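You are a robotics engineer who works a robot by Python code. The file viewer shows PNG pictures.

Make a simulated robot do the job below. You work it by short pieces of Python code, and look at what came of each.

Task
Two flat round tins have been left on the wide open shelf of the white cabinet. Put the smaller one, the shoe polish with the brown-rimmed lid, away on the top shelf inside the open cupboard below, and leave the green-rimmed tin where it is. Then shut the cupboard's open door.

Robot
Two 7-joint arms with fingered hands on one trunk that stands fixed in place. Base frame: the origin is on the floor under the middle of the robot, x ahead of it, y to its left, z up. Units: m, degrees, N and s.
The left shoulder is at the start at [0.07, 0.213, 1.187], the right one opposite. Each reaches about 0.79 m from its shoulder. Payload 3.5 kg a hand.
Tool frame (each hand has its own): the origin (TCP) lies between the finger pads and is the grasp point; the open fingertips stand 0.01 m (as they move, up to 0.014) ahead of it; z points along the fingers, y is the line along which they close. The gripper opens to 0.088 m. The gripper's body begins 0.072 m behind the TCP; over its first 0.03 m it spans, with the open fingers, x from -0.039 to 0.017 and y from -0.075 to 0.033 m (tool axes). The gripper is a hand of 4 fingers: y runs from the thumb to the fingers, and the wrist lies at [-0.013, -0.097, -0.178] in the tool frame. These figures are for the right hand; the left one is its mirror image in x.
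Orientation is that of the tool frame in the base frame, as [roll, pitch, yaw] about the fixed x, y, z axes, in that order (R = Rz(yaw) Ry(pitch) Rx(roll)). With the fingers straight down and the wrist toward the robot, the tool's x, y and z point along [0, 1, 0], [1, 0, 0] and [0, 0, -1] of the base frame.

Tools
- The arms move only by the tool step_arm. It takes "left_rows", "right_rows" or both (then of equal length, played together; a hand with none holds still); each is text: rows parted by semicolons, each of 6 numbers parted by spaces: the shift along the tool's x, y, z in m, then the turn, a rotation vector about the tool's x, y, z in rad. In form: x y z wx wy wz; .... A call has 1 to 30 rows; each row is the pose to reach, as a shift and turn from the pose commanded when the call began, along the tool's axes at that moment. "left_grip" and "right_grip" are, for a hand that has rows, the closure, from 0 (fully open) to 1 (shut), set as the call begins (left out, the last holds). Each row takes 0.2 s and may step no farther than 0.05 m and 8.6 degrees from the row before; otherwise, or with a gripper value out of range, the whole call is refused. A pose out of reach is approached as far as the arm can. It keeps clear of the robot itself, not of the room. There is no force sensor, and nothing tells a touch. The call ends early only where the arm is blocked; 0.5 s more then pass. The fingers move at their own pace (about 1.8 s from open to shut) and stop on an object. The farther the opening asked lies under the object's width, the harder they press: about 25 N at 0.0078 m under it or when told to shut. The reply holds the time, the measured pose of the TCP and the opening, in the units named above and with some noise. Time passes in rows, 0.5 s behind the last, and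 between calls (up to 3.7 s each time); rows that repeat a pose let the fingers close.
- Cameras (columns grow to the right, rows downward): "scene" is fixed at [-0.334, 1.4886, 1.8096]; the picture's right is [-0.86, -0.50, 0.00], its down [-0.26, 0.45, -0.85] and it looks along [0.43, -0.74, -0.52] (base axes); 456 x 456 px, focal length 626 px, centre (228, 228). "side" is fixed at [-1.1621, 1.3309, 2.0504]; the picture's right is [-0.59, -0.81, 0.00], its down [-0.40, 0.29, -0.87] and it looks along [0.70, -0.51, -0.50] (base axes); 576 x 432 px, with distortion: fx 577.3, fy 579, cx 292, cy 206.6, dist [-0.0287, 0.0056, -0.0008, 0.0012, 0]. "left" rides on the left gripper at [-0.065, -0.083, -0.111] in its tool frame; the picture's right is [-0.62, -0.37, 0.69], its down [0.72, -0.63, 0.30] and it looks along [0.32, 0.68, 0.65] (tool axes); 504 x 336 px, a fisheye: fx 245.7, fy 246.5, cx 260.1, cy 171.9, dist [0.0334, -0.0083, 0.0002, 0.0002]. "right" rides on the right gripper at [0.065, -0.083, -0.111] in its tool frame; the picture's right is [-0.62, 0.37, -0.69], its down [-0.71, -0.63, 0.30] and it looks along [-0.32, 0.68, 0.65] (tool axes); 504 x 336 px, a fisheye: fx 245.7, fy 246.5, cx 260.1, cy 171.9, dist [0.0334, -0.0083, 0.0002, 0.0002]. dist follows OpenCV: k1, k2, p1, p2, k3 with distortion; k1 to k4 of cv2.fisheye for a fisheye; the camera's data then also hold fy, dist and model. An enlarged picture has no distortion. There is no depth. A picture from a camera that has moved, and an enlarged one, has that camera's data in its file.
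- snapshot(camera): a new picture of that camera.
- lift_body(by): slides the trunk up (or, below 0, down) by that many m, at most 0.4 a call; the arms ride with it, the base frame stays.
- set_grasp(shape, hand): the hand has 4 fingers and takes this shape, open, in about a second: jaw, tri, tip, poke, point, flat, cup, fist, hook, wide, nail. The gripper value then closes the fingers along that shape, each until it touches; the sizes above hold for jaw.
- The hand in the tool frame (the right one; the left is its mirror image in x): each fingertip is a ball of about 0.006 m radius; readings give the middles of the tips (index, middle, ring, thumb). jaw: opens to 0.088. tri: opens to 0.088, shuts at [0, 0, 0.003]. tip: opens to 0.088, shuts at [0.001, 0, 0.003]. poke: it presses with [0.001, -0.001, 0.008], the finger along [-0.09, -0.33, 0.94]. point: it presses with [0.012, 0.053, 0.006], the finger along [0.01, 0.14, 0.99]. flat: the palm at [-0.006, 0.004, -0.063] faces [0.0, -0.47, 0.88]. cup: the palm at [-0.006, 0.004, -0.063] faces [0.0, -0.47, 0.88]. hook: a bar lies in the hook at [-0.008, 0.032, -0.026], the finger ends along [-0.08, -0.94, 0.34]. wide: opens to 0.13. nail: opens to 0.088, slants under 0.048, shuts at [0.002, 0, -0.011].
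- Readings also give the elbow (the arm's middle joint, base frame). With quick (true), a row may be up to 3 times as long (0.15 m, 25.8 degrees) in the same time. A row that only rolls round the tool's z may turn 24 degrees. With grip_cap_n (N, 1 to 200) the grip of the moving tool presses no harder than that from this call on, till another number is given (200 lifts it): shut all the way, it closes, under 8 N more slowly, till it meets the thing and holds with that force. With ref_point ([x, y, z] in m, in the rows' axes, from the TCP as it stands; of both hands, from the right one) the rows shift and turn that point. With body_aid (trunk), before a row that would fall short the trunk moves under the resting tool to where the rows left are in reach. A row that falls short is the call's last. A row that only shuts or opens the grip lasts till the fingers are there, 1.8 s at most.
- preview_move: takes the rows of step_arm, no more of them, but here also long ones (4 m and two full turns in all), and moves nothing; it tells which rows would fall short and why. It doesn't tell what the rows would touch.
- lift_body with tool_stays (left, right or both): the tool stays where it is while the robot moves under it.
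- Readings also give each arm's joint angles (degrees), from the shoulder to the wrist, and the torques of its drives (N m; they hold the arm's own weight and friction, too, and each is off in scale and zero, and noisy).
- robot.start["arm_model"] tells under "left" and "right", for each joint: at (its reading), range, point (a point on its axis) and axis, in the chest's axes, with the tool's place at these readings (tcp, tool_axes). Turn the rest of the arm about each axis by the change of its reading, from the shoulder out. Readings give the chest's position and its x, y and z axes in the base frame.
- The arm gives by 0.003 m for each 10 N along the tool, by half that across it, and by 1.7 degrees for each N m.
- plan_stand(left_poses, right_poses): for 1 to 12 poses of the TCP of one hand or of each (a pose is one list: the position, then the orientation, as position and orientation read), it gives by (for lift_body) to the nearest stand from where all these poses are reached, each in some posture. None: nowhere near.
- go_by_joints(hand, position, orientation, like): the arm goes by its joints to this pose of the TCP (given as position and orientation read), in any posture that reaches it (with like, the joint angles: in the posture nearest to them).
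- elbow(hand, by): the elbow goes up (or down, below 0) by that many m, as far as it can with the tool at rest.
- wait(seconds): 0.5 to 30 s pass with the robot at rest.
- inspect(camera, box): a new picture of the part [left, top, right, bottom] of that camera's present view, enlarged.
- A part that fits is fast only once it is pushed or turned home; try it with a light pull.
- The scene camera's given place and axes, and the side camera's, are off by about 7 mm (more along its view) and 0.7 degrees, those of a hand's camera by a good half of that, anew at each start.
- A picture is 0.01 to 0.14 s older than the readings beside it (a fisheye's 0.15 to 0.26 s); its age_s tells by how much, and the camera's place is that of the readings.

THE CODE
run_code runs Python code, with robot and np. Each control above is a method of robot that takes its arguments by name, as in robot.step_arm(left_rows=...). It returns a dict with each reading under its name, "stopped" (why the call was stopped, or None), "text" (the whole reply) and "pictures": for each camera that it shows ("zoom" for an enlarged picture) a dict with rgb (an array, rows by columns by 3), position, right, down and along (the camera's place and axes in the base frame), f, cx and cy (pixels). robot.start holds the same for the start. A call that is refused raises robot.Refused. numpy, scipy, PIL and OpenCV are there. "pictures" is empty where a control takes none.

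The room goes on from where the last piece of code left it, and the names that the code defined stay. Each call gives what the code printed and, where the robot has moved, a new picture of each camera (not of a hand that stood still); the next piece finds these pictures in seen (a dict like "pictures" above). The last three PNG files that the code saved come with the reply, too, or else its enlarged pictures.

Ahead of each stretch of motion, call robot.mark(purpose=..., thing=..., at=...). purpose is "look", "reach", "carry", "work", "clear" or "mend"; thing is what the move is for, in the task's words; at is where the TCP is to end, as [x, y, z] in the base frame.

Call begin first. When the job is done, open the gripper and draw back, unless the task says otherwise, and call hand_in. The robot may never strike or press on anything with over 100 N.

Request:
begin()

```text
The code runs in /workdir/runs/start0.
clock: 0.0
left_position: [0.4085, 0.3876, 1.2723]
left_orientation: [-179.9, 0.2, 90.0]
left_opening: 0.0876
left_shape: jaw
left_fingertips: [[-0.0047, 0.0492, 0.0015], [0.0093, 0.0499, 0.002], [0.0235, 0.0496, 0.0001], [0.0006, -0.0502, 0.0015]]
left_joint angles: [165.9, -9.1, -68.1, 99.9, -68.4, -35.1, -0.1]
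left_joint torques: [6.97, -3.66, -1.45, -5.12, -0.12, 0.29, 0.11]
left_elbow: [0.1524, 0.1946, 1.4726]
right_position: [0.5518, -0.0071, 1.2221]
right_orientation: [180.0, 0.1, 90.0]
right_opening: 0.0877
right_shape: jaw
right_fingertips: [[0.0048, 0.0491, 0.0016], [-0.009, 0.0505, 0.0034], [-0.0231, 0.0498, -0.0003], [-0.0002, -0.0505, 0.0016]]
right_joint angles: [149.0, -1.6, 52.6, 76.3, 57.4, -29.9, -10.7]
right_joint torques: [10.86, 4.52, 2.5, -4.7, -0.16, 0.49, -0.12]
right_elbow: [0.237, -0.1841, 1.4322]
trunk travel left (down, up): [-0.75, 0.09]
chest position: [0.003, 0.0006, 1.1866]
chest axes: [[1.0, -0.0002, -0.0025], [0.0002, 1.0, -0.001], [0.0025, 0.001, 1.0]]
at 0 s; pictures: scene, right, left, side
```

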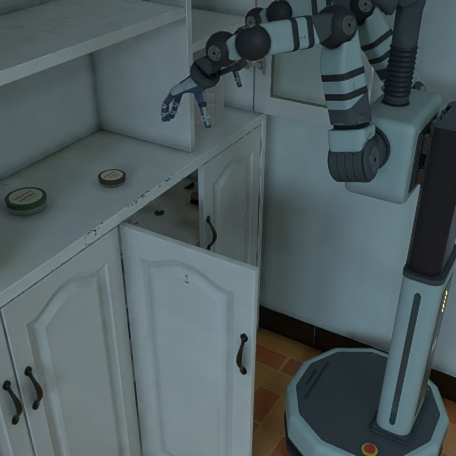

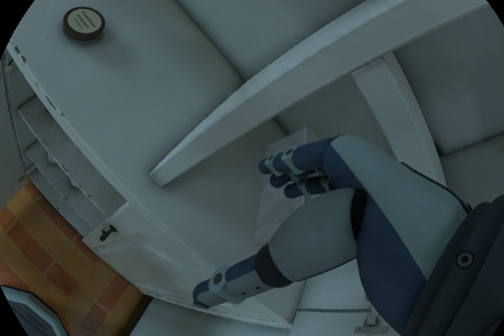

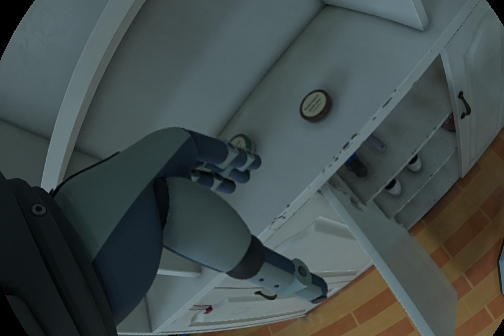

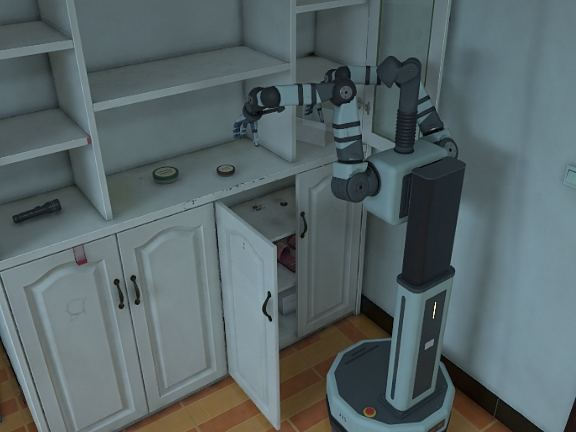

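```python
import numpy as np, cv2, json
from PIL import Image
S=robot.start
print(S.keys())
for k,v in S['pictures'].items():
    print(k,{a:(b if a!='rgb' else b.shape) for a,b in v.items()})
print(json.dumps(S['arm_model'],default=str))
P0=S['pictures']
def save(p,name,scale=1):
    im=Image.fromarray(np.asarray(p['rgb']).astype(np.uint8))
    if scale!=1: im=im.resize((int(im.width*scale),int(im.height*scale)),Image.BICUBIC)
    im.save(name)
Z={}
Z['side1']=robot.inspect(camera='side',box=[190,150,370,330])['pictures']['zoom']
Z['scene1']=robot.inspect(camera='scene',box=[80,130,280,330])['pictures']['zoom']
Z['left1']=robot.inspect(camera='left',box=[290,40,490,240])['pictures']['zoom']
for k,v in Z.items():
    print(k,{a:(b if a!='rgb' else b.shape) for a,b in v.items()})
```

```text
dict_keys(['stopped', 'text', 'clock', 'left_position', 'left_orientation', 'left_opening', 'left_shape', 'left_fingertips', 'left_joint angles', 'left_joint torques', 'left_elbow', 'right_position', 'right_orientation', 'right_opening', 'right_shape', 'right_fingertips', 'right_joint angles', 'right_joint torques', 'right_elbow', 'trunk travel left (down, up)', 'chest position', 'chest axes', 'pictures', 'arm_model'])
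scene {'position': array([-0.334 ,  1.4886,  1.8096]), 'right': array([-0.8637, -0.504 ,  0.    ]), 'down': array([-0.264 ,  0.4524, -0.8519]), 'along': array([ 0.4294, -0.7358, -0.5237]), 'f': 626.4, 'cx': 228.0, 'cy': 228.0, 'age_s': 0.043, 'rgb': (456, 456, 3)}
right {'position': array([0.4689, 0.0582, 1.333 ]), 'right': array([ 0.3687, -0.6191,  0.6933]), 'down': array([-0.6288, -0.7156, -0.3046]), 'along': array([ 0.6847, -0.3236, -0.653 ]), 'f': 245.7, 'cx': 260.1, 'cy': 171.9, 'fy': 246.5, 'dist': array([ 0.0334, -0.0083,  0.0002,  0.0002]), 'model': 'fisheye', 'age_s': 0.237, 'rgb': (336, 504, 3)}
left {'position': array([0.325 , 0.3219, 1.3832]), 'right': array([-0.3682, -0.6214, -0.6916]), 'down': array([-0.6296,  0.714 , -0.3062]), 'along': array([ 0.6841,  0.3227, -0.6541]), 'f': 245.7, 'cx': 260.1, 'cy': 171.9, 'fy': 246.5, 'dist': array([ 0.0334, -0.0083,  0.0002,  0.0002]), 'model': 'fisheye', 'age_s': 0.186, 'rgb': (336, 504, 3)}
side {'position': array([-1.1621,  1.3309,  2.0504]), 'right': array([-0.5873, -0.8094,  0.    ]), 'down': array([-0.4041,  0.2932, -0.8665]), 'along': array([ 0.7013, -0.5089, -0.4992]), 'f': 577.3, 'cx': 292.0, 'cy': 206.6, 'fy': 579.0, 'dist': array([-0.0287,  0.0056, -0.0008,  0.0012,  0.    ]), 'model': 'radial', 'age_s': 0.058, 'rgb': (432, 576, 3)}
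{"left": {"at": [165.89, -9.12, -68.14, 99.92, -68.38, -35.12, -0.13], "range": [[-66.0, 170.0], [-23.0, 147.0], [-147.0, 147.0], [2.0, 144.0], [-84.0, 84.0], [-115.0, 115.0], [-172.0, 172.0]], "point": [[0.067, 0.1442, 0.0005], [0.067, 0.2117, 0.0005], [0.0881, 0.1976, 0.0854], [0.1488, 0.1912, 0.2848], [0.2351, 0.3973, 0.2875], [0.304, 0.3974, 0.2656], [0.3372, 0.3974, 0.2218]], "axis": [[0.0, -1.0, -0.001], [-0.9704, -0.0002, 0.2413], [-0.2383, 0.1594, -0.958], [-0.8864, 0.3673, 0.2816], [0.3031, 0.0008, 0.953], [0.0015, -1.0, 0.0004], [-0.6052, -0.0006, 0.7961]], "slides": [false, false, false, false, false, false, false], "tcp": [0.4016, 0.3849, 0.0882], "tool_axes": [[0.0003, 1.0, 0.001], [1.0, -0.0003, 0.0042], [0.0042, 0.001, -1.0]]}, "right": {"at": [149.01, -1.61, 52.63, 76.29, 57.43, -29.85, -10.68], "range": [[-66.0, 170.0], [-23.0, 147.0], [-147.0, 147.0], [2.0, 144.0], [-84.0, 84.0], [-115.0, 115.0], [-172.0, 172.0]], "point": [[0.067, -0.1466, 0.0002], [0.067, -0.2141, 0.0001], [0.1124, -0.2117, 0.0761], [0.233, -0.183, 0.2438], [0.3805, -0.0152, 0.2443], [0.4466, -0.0218, 0.2158], [0.4799, -0.0218, 0.172]], "axis": [[0.0, -1.0, -0.001], [0.8585, 0.0005, -0.5128], [0.5126, 0.0273, 0.8582], [-0.691, 0.6064, 0.3934], [-0.3772, 0.1618, -0.9119], [-0.1476, -0.9825, -0.1133], [0.6052, 0.0009, -0.796]], "slides": [false, false, false, false, false, false, false], "tcp": [0.5443, -0.009, 0.0384], "tool_axes": [[0.0, 1.0, 0.0011], [1.0, 0.0, 0.0043], [0.0043, 0.0011, -1.0]]}}
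side1 {'position': array([-1.1621,  1.3309,  2.0504]), 'right': array([-0.5873, -0.8094,  0.    ]), 'down': array([-0.4041,  0.2932, -0.8665]), 'along': array([ 0.7013, -0.5089, -0.4992]), 'f': 1396.2, 'cx': 317.3, 'cy': 136.5, 'age_s': 0.058, 'rgb': (435, 576, 3)}
scene1 {'position': array([-0.334 ,  1.4886,  1.8096]), 'right': array([-0.8637, -0.504 ,  0.    ]), 'down': array([-0.264 ,  0.4524, -0.8519]), 'along': array([ 0.4294, -0.7358, -0.5237]), 'f': 1428.2, 'cx': 337.4, 'cy': 223.4, 'age_s': 0.043, 'rgb': (456, 456, 3)}
left1 {'position': array([0.325 , 0.3219, 1.3832]), 'right': array([-0.3682, -0.6214, -0.6916]), 'down': array([-0.6296,  0.714 , -0.3062]), 'along': array([ 0.6841,  0.3227, -0.6541]), 'f': 363.0, 'cx': -44.7, 'cy': 336.3, 'age_s': 0.186, 'rgb': (504, 504, 3)}
at 0 s; pictures: 002_zoom.png, 003_zoom.png, 004_zoom.png
```

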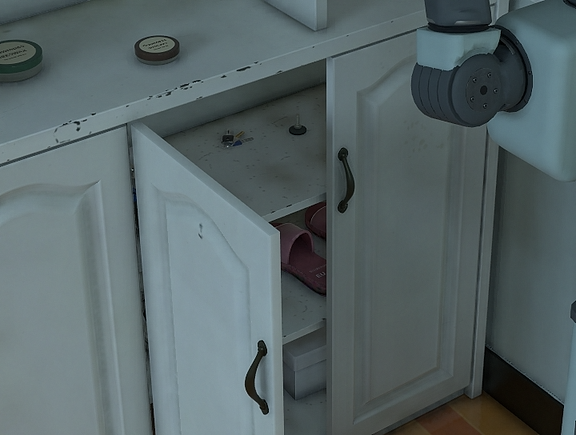

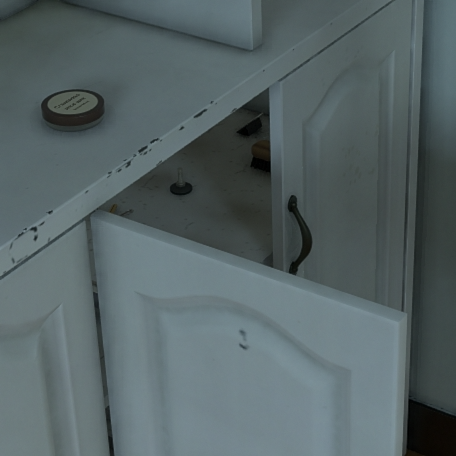

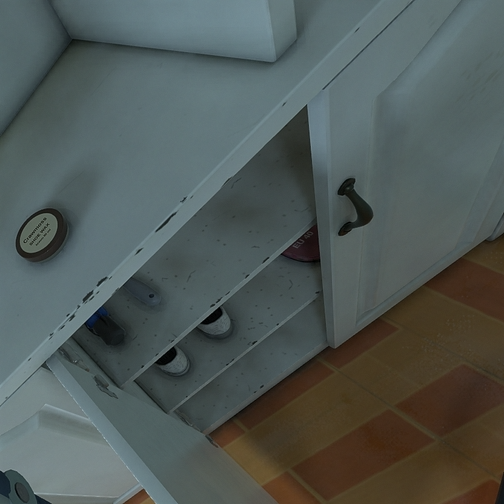

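```python
def zoom(cam,box):
    return robot.inspect(camera=cam,box=box)['pictures']['zoom']
Z['side_tin']=zoom('side',[145,140,245,215])
Z['scene_tin']=zoom('scene',[75,140,151,216])
Z['left_tin']=zoom('left',[280,70,350,140])
for k in ['side_tin','scene_tin','left_tin']:
    v=Z[k];print(k,{a:(b if a!='rgb' else b.shape) for a,b in v.items()})
```

```text
side_tin {'position': array([-1.1621,  1.3309,  2.0504]), 'right': array([-0.5873, -0.8094,  0.    ]), 'down': array([-0.4041,  0.2932, -0.8665]), 'along': array([ 0.7013, -0.5089, -0.4992]), 'f': 3310.2, 'cx': 845.3, 'cy': 384.1, 'age_s': 0.058, 'rgb': (435, 576, 3)}
scene_tin {'position': array([-0.334 ,  1.4886,  1.8096]), 'right': array([-0.8637, -0.504 ,  0.    ]), 'down': array([-0.264 ,  0.4524, -0.8519]), 'along': array([ 0.4294, -0.7358, -0.5237]), 'f': 3758.5, 'cx': 918.0, 'cy': 528.0, 'age_s': 0.043, 'rgb': (456, 456, 3)}
left_tin {'position': array([0.325 , 0.3219, 1.3832]), 'right': array([-0.3682, -0.6214, -0.6916]), 'down': array([-0.6296,  0.714 , -0.3062]), 'along': array([ 0.6841,  0.3227, -0.6541]), 'f': 1547.0, 'cx': -123.4, 'cy': 705.6, 'age_s': 0.186, 'rgb': (504, 504, 3)}
at 0 s; pictures: 005_zoom.png, 006_zoom.png, 007_zoom.png
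```

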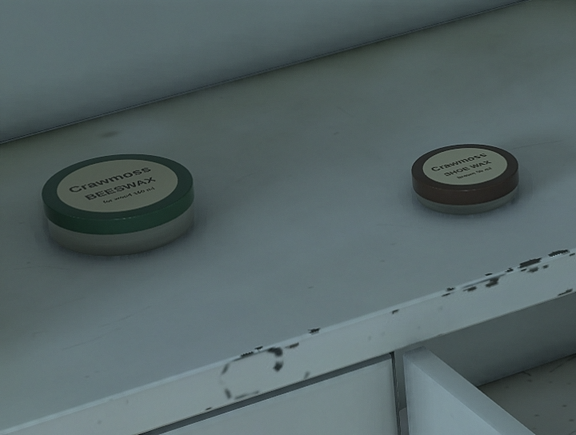

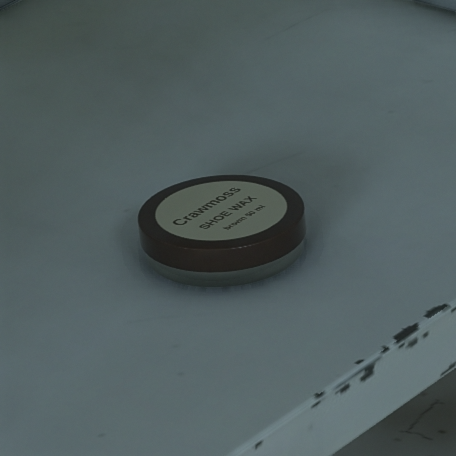

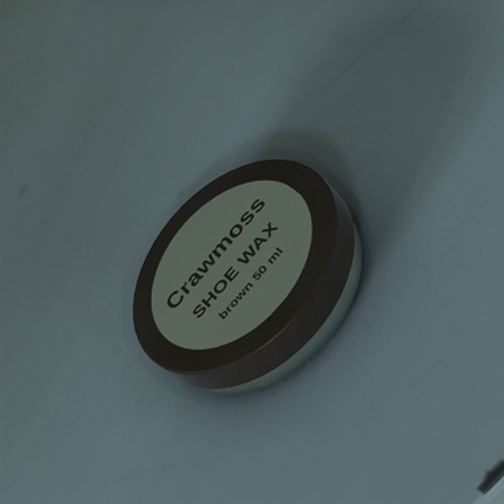

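```python
Z['side_in']=zoom('side',[210,170,330,260])
Z['right_tin']=zoom('right',[50,0,120,70])
Z['right_in']=zoom('right',[0,50,200,280])
for k in ['side_in','right_tin','right_in']:
    v=Z[k];print(k,{a:(b if a!='rgb' else b.shape) for a,b in v.items()})
```

```text
side_in {'position': array([-1.1621,  1.3309,  2.0504]), 'right': array([-0.5873, -0.8094,  0.    ]), 'down': array([-0.4041,  0.2932, -0.8665]), 'along': array([ 0.7013, -0.5089, -0.4992]), 'f': 2769.4, 'cx': 393.7, 'cy': 177.3, 'age_s': 0.058, 'rgb': (435, 576, 3)}
right_tin {'position': array([0.4689, 0.0582, 1.333 ]), 'right': array([ 0.3687, -0.6191,  0.6933]), 'down': array([-0.6288, -0.7156, -0.3046]), 'along': array([ 0.6847, -0.3236, -0.653 ]), 'f': 669.6, 'cx': 955.3, 'cy': 805.0, 'age_s': 0.237, 'rgb': (504, 504, 3)}
right_in {'position': array([0.4689, 0.0582, 1.333 ]), 'right': array([ 0.3687, -0.6191,  0.6933]), 'down': array([-0.6288, -0.7156, -0.3046]), 'along': array([ 0.6847, -0.3236, -0.653 ]), 'f': 172.5, 'cx': 369.7, 'cy': 369.7, 'age_s': 0.237, 'rgb': (504, 504, 3)}
at 0 s; pictures: 008_zoom.png, 009_zoom.png, 010_zoom.png
```

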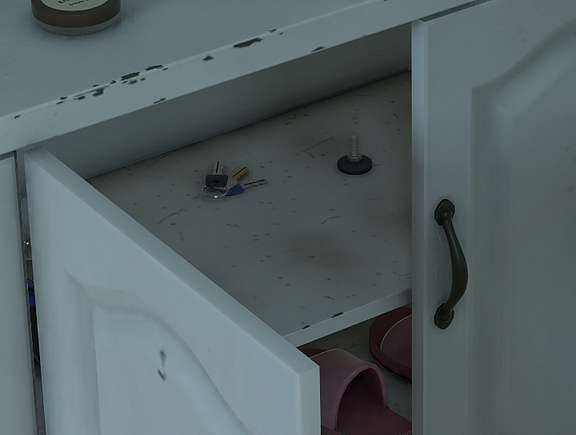

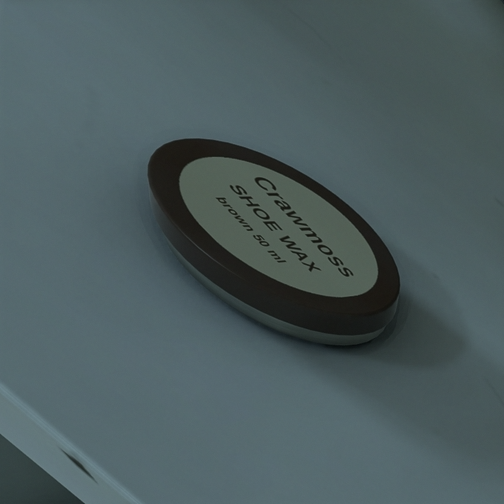

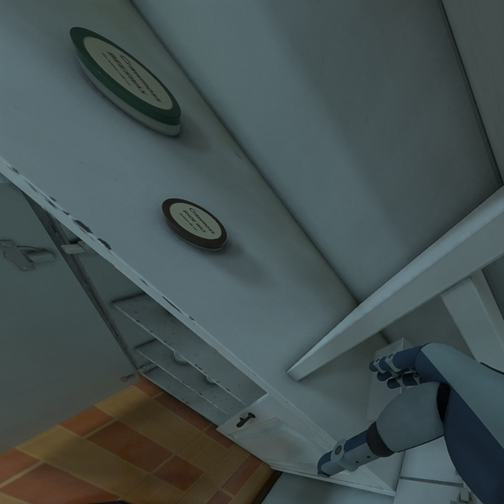

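```python
def ray(p,u,v):
    fx=p['f'];fy=p.get('fy',fx)
    K=np.array([[fx,0,p['cx']],[0,fy,p['cy']],[0,0,1.]])
    pt=np.array([[[u,v]]],float)
    if p.get('model')=='fisheye':
        x,y=cv2.fisheye.undistortPoints(pt,K,np.array(p['dist'],float))[0,0]
    elif p.get('model')=='radial':
        x,y=cv2.undistortPoints(pt,K,np.array(p['dist'],float))[0,0]
    else:
        x,y=(u-p['cx'])/fx,(v-p['cy'])/fy
    d=np.array(p['right'])*x+np.array(p['down'])*y+np.array(p['along'])
    return np.array(p['position'],float),d/np.linalg.norm(d)
def proj(p,X):
    X=np.atleast_2d(np.array(X,float))-np.array(p['position'])
    c=np.stack([X@np.array(p['right']),X@np.array(p['down']),X@np.array(p['along'])],1)
    fx=p['f'];fy=p.get('fy',fx)
    if p.get('model')=='fisheye':
        r=np.hypot(c[:,0],c[:,1]);th=np.arctan2(r,c[:,2]);k=p['dist']
        td=th*(1+k[0]*th**2+k[1]*th**4+k[2]*th**6+k[3]*th**8)
        return np.stack([p['cx']+fx*td*c[:,0]/r,p['cy']+fy*td*c[:,1]/r],1)
    K=np.array([[fx,0,p['cx']],[0,fy,p['cy']],[0,0,1.]])
    d=np.array(p['dist'],float) if p.get('model')=='radial' else np.zeros(5)
    return cv2.projectPoints(c,np.zeros(3),np.zeros(3),K,d)[0][:,0]
def tri(*obs):
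    A=np.zeros((3,3));b=np.zeros(3);rs=[]
    for p,u,v in obs:
        o,d=ray(p,u,v);M=np.eye(3)-np.outer(d,d);A+=M;b+=M@o;rs.append((o,M))
    X=np.linalg.solve(A,b)
    return X.round(4),[round(float(np.linalg.norm(M@(X-o))),4) for o,M in rs]
def onpl(p,u,v,ax,val):
    o,d=ray(p,u,v);t=(val-o[ax])/d[ax];return (o+t*d).round(4)
tin=[(Z['side_tin'],465,167),(Z['scene_tin'],221,210),(Z['left_tin'],231,264),(Z['right_tin'],277,226)]
print('tin',tri(*tin)); print(tri(*tin[2:]));print(tri(*tin[:2]))
print('green',tri((Z['side_tin'],117,187),(P0['scene'],25,197),(Z['right_in'],127,75)))
print('door outer top corner',tri((Z['side_in'],310,368),(Z['scene1'],404,316)))
print('door hinge top',tri((Z['side_in'],33,152),(Z['scene1'],97,213),(Z['left1'],52,360)))
print('right door top-left',tri((Z['side_in'],424,24),(Z['scene1'],280,85),(Z['left1'],328,93)))
print('right door handle top',tri((Z['side_in'],444,210),(Z['scene1'],292,203),(Z['left1'],347,186)))
print('right door handle bot',tri((Z['side_in'],443,318),(Z['left1'],345,229)))
print('foot',tri((Z['side_in'],354,164),(Z['scene1'],181,188)))
print('divider front',tri((Z['side1'],318,30),(Z['scene1'],253,50),(Z['left1'],276,62)))
print('right door bottom-left',tri((P0['side'],298,338),(Z['left1'],335,349)))
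```

```text
tin (array([0.7109, 0.3137, 1.0236]), [0.0137, 0.0124, 0.0034, 0.0048])
(array([0.7026, 0.3107, 1.0331]), [0.0009, 0.0009])
(array([0.747 , 0.2852, 0.9998]), [0.0104, 0.0104])
green (array([0.8076, 0.5367, 1.0324]), [0.0134, 0.0143, 0.0028])
door outer top corner (array([0.2193, 0.4016, 0.9402]), [0.0062, 0.0062])
door hinge top (array([0.5984, 0.4214, 0.9563]), [0.0109, 0.0124, 0.0029])
right door top-left (array([0.6041, 0.0207, 0.948 ]), [0.0076, 0.0123, 0.005])
right door handle top (array([ 0.6009, -0.    ,  0.7519]), [0.009, 0.013, 0.0046])
right door handle bot (array([ 0.6008, -0.0037,  0.6222]), [0.0021, 0.0021])
foot (array([ 0.8898, -0.1084,  0.6362]), [0.0118, 0.0118])
divider front (array([0.6459, 0.0245, 0.9904]), [0.0092, 0.0122, 0.0053])
right door bottom-left (array([0.5941, 0.0234, 0.0256]), [0.0033, 0.0033])
at 0 s; pictures: none, as the robot has not moved
```

```python
from scipy.spatial.transform import Rotation as Rot
def Rm(o): return Rot.from_euler('xyz',o,degrees=True).as_matrix()
def tips(r,h): return np.array(r[h+'_position'])+np.array(r[h+'_fingertips'])@Rm(r[h+'_orientation']).T
Z['scene_h']=zoom('scene',[150,50,260,160])
Z['side_h']=zoom('side',[222,85,322,160])
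from PIL import ImageDraw
def over(p,pts,name,scale=2,lines=None,gain=1.6):
    a=np.clip(np.asarray(p['rgb']).astype(float)*gain,0,255).astype(np.uint8)
    im=Image.fromarray(a);im=im.resize((im.width*scale,im.height*scale),Image.BICUBIC)
    d=ImageDraw.Draw(im)
    if len(pts):
        for i,(u,v) in enumerate(proj(p,pts)):
            u=(u+.5)*scale-.5;v=(v+.5)*scale-.5
            d.ellipse([u-3,v-3,u+3,v+3],outline=(255,0,0));d.text((u+5,v-5),str(i),fill=(255,255,0))
    for L in (lines or []):
        L=np.array(L,float)
        Q=np.concatenate([np.linspace(L[i],L[i+1],15) for i in range(len(L)-1)])
        uv=(proj(p,Q)+.5)*scale-.5
        d.line([tuple(x) for x in uv],fill=(0,255,0))
    im.save(name)
T=np.vstack([tips(S,'left'),tips(S,'right')]);print(T.round(4))
over(Z['scene_h'],T,'a.png');over(Z['side_h'],T,'b.png')
print(proj(Z['scene_h'],T).round(1));print(proj(Z['side_h'],T).round(1))
```

```text
[[ 0.4577  0.3829  1.2707]
 [ 0.4584  0.3969  1.2702]
 [ 0.4581  0.4111  1.272 ]
 [ 0.3583  0.3882  1.2709]
 [ 0.6009 -0.0023  1.2205]
 [ 0.6023 -0.0161  1.2187]
 [ 0.6016 -0.0302  1.2224]
 [ 0.5013 -0.0073  1.2205]]
[[ 94.5 285.4]
 [ 79.  294.4]
 [ 64.3 299.8]
 [242.3 323.5]
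 [242.7 135.1]
 [251.5 131.7]
 [262.7 121.1]
 [371.  157.1]]
[[ 99.  275.4]
 [ 78.6 281.2]
 [ 58.3 283.9]
 [180.4 330.9]
 [465.7 152.6]
 [480.2 150.3]
 [496.8 141.4]
 [559.4 193.2]]
at 0 s; pictures: a.png, b.png
```

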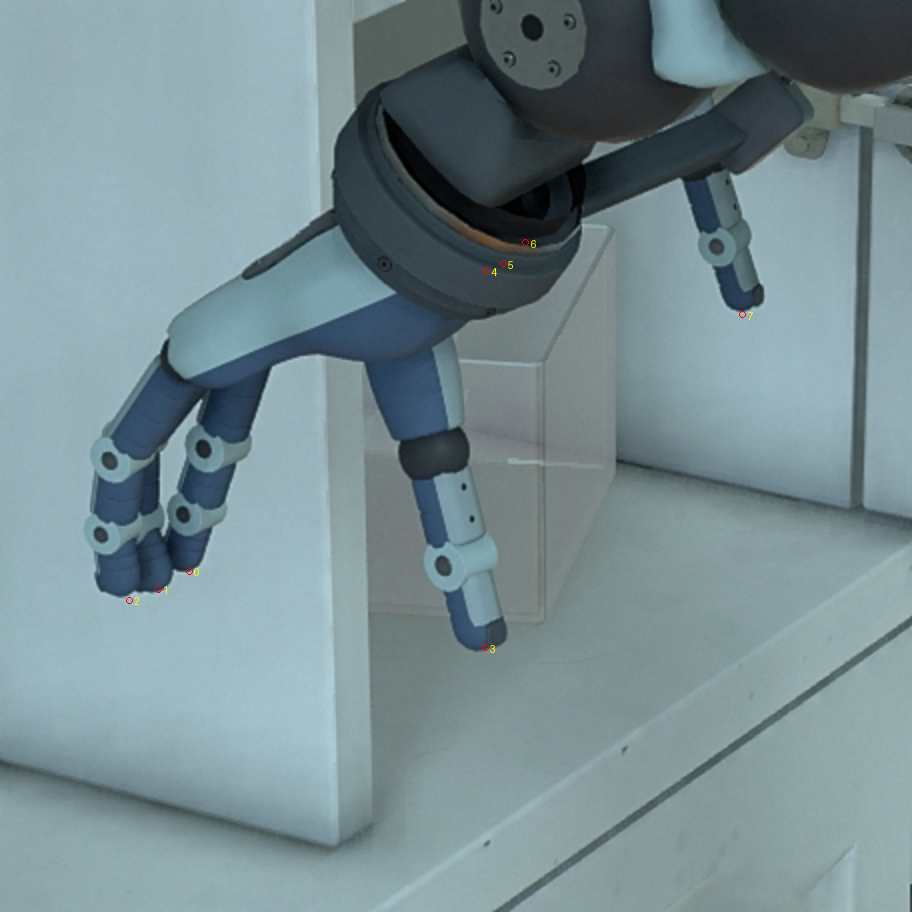

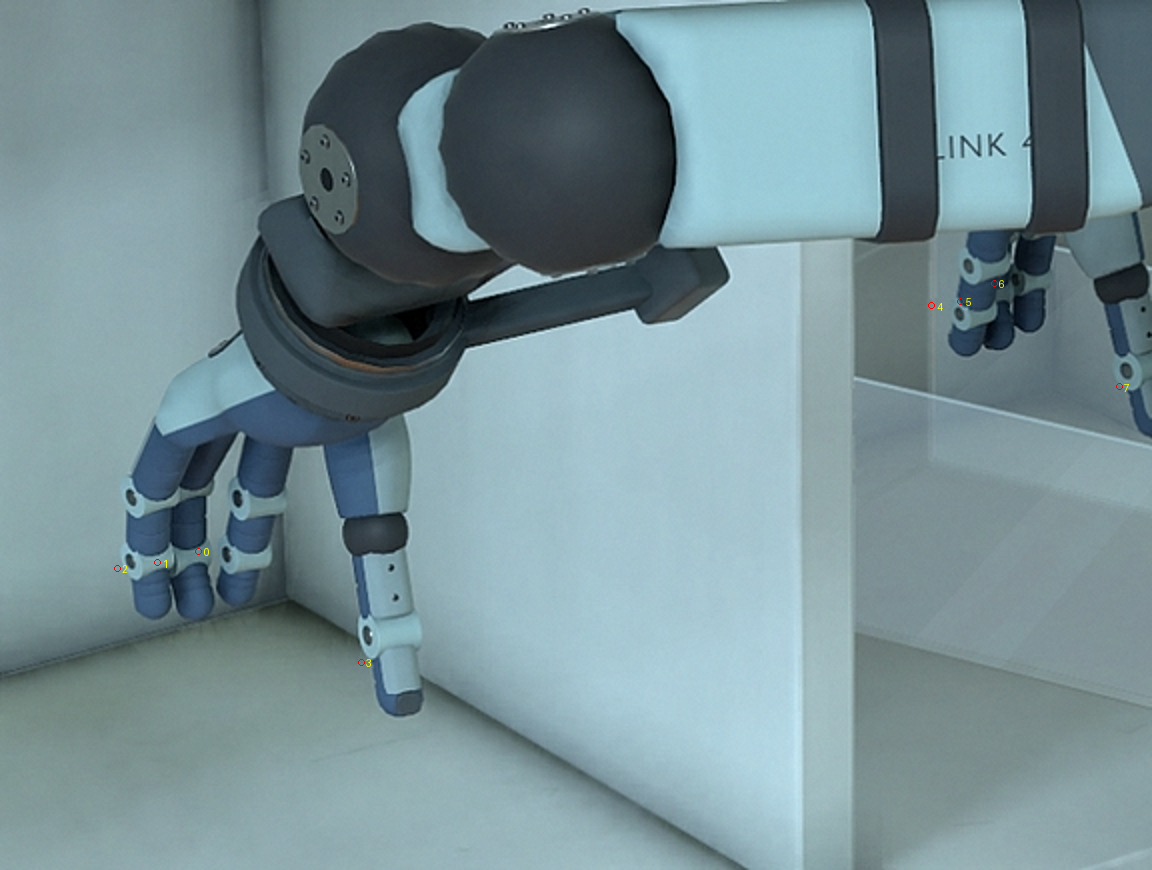

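```python
Z['left_in']=zoom('left',[310,110,440,240])
Z['left_r']=zoom('left',[400,0,504,140])
Z['left_d']=zoom('left',[310,170,480,336])
over(Z['left_in'],[],'a.png',gain=2);over(Z['left_r'],[],'b.png',gain=2);over(Z['left_d'],[],'c.png',gain=2)
```

```text
at 0 s; pictures: a.png, b.png, c.png
```

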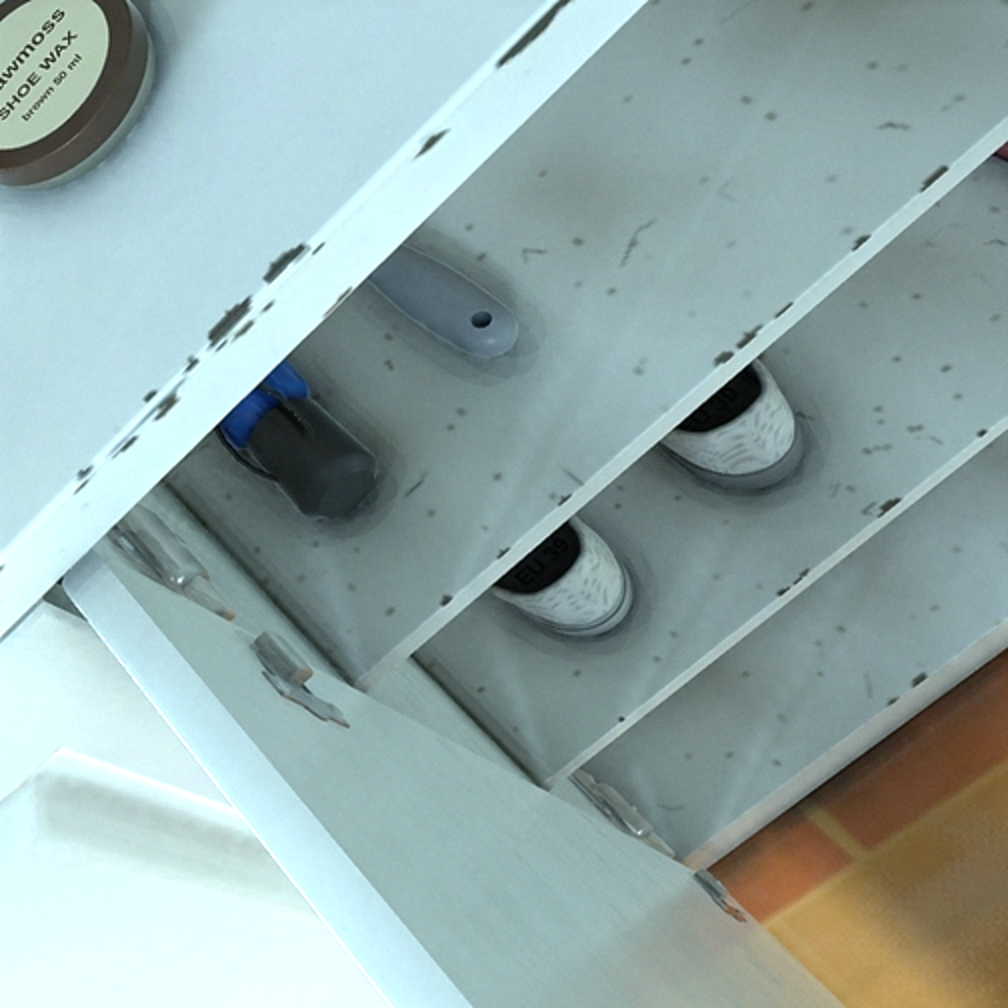

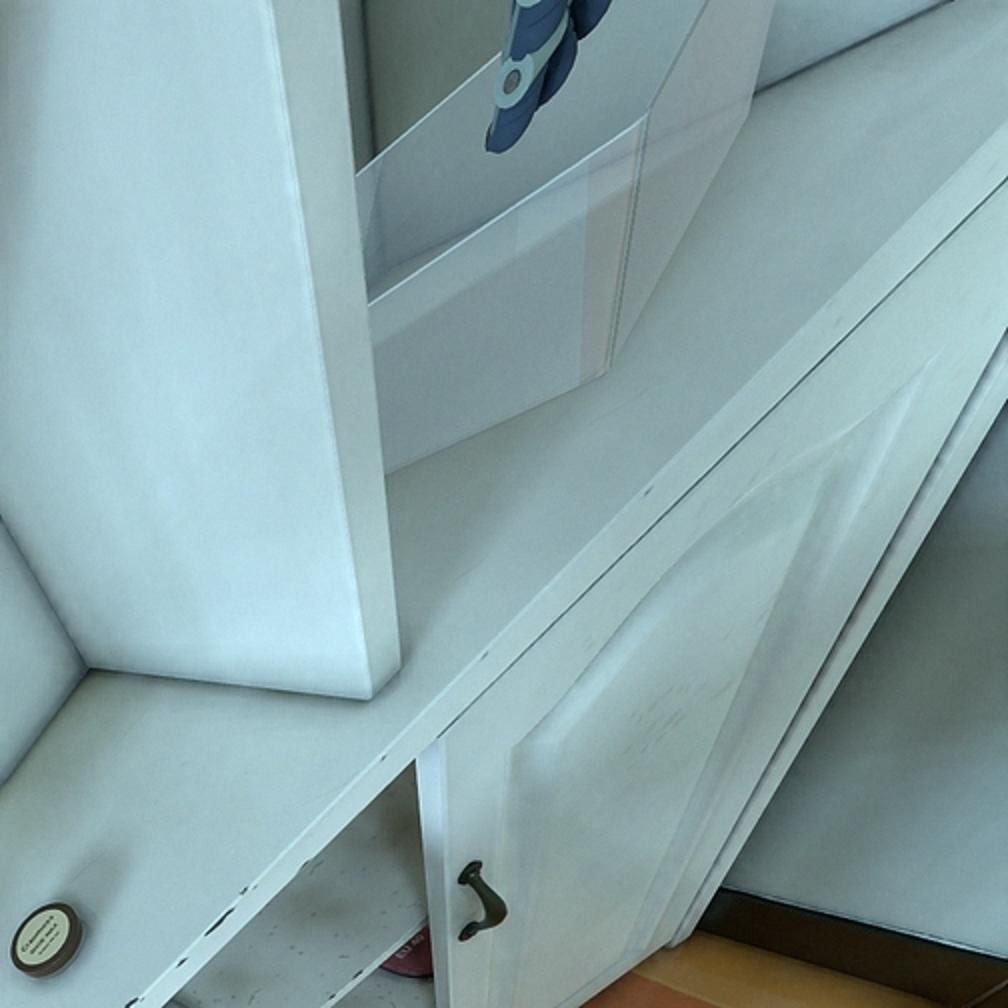

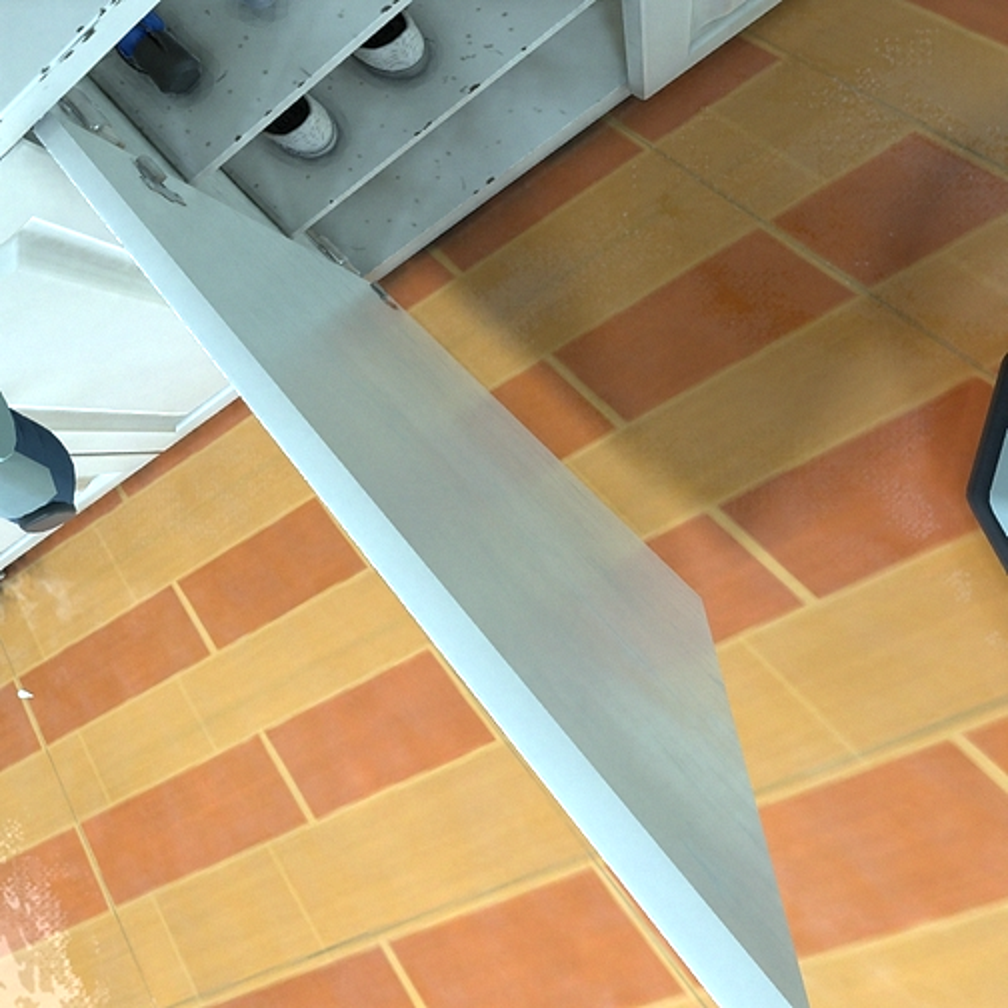

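```python
Z['scene_e']=zoom('scene',[70,150,210,290])
Z['scene_d']=zoom('scene',[170,150,290,390])
Z['side_d']=zoom('side',[200,230,400,432])
over(Z['scene_e'],[],'a.png',gain=2);over(Z['scene_d'],[],'b.png',gain=2);over(Z['side_d'],[],'c.png',gain=2)
```

```text
at 0 s; pictures: a.png, b.png, c.png
```

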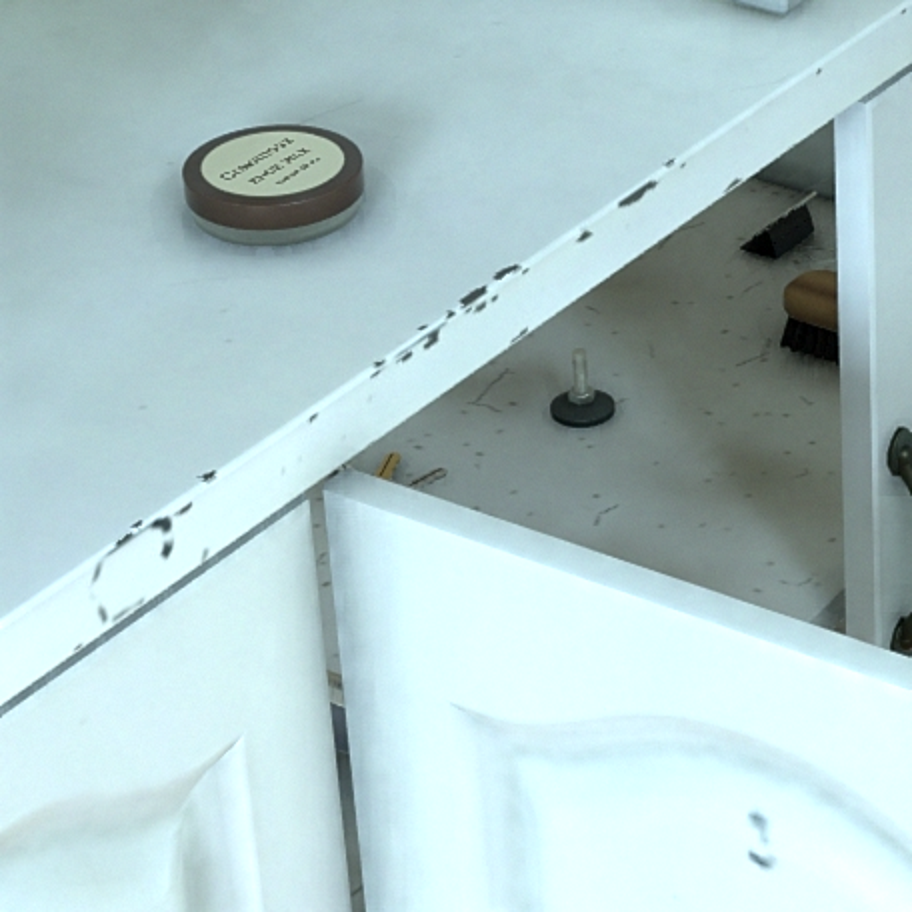

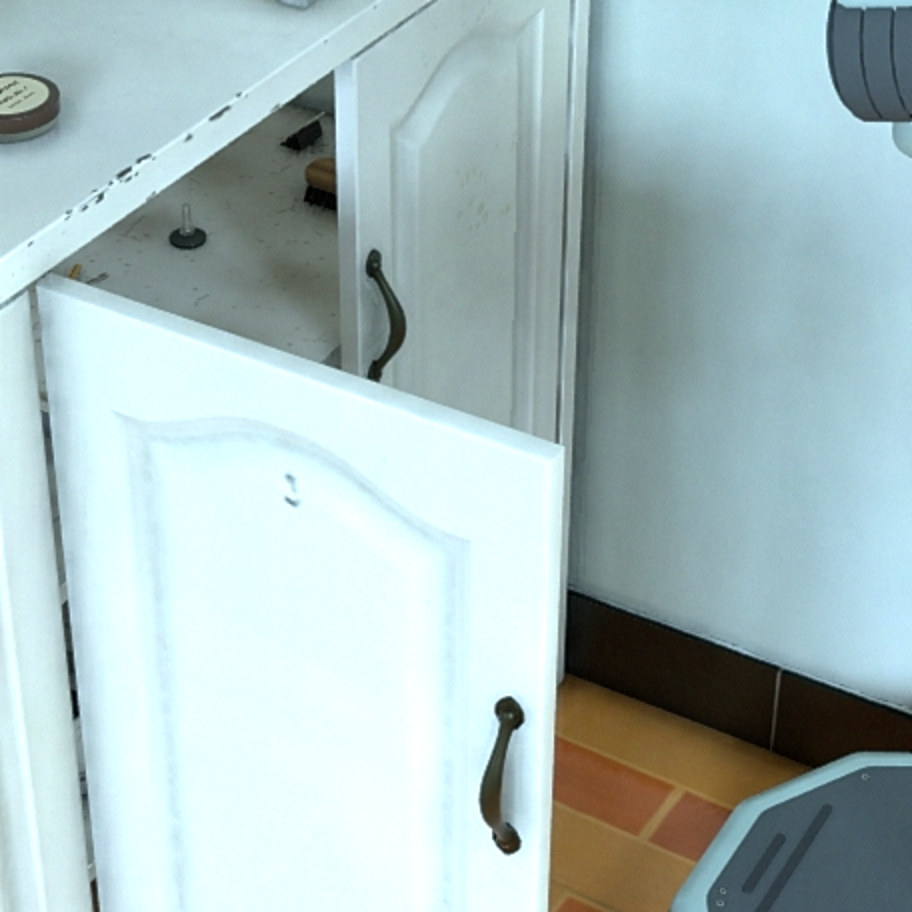

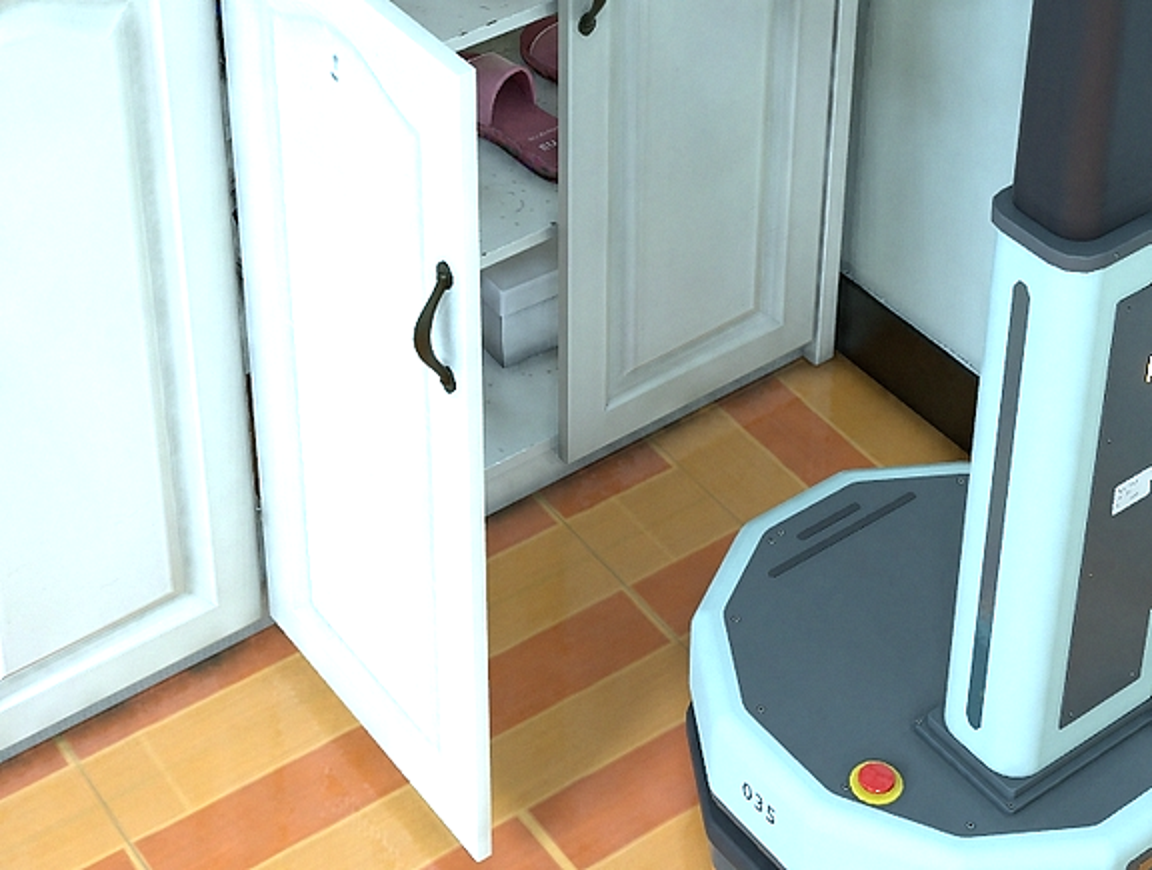

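```python
Z['right_e']=zoom('right',[5,80,175,260])
over(Z['side_in'],[],'a.png',gain=2);over(Z['side_tin'],[],'b.png',gain=2);over(Z['right_e'],[],'c.png',gain=2)
```

```text
at 0 s; pictures: a.png, b.png, c.png
```

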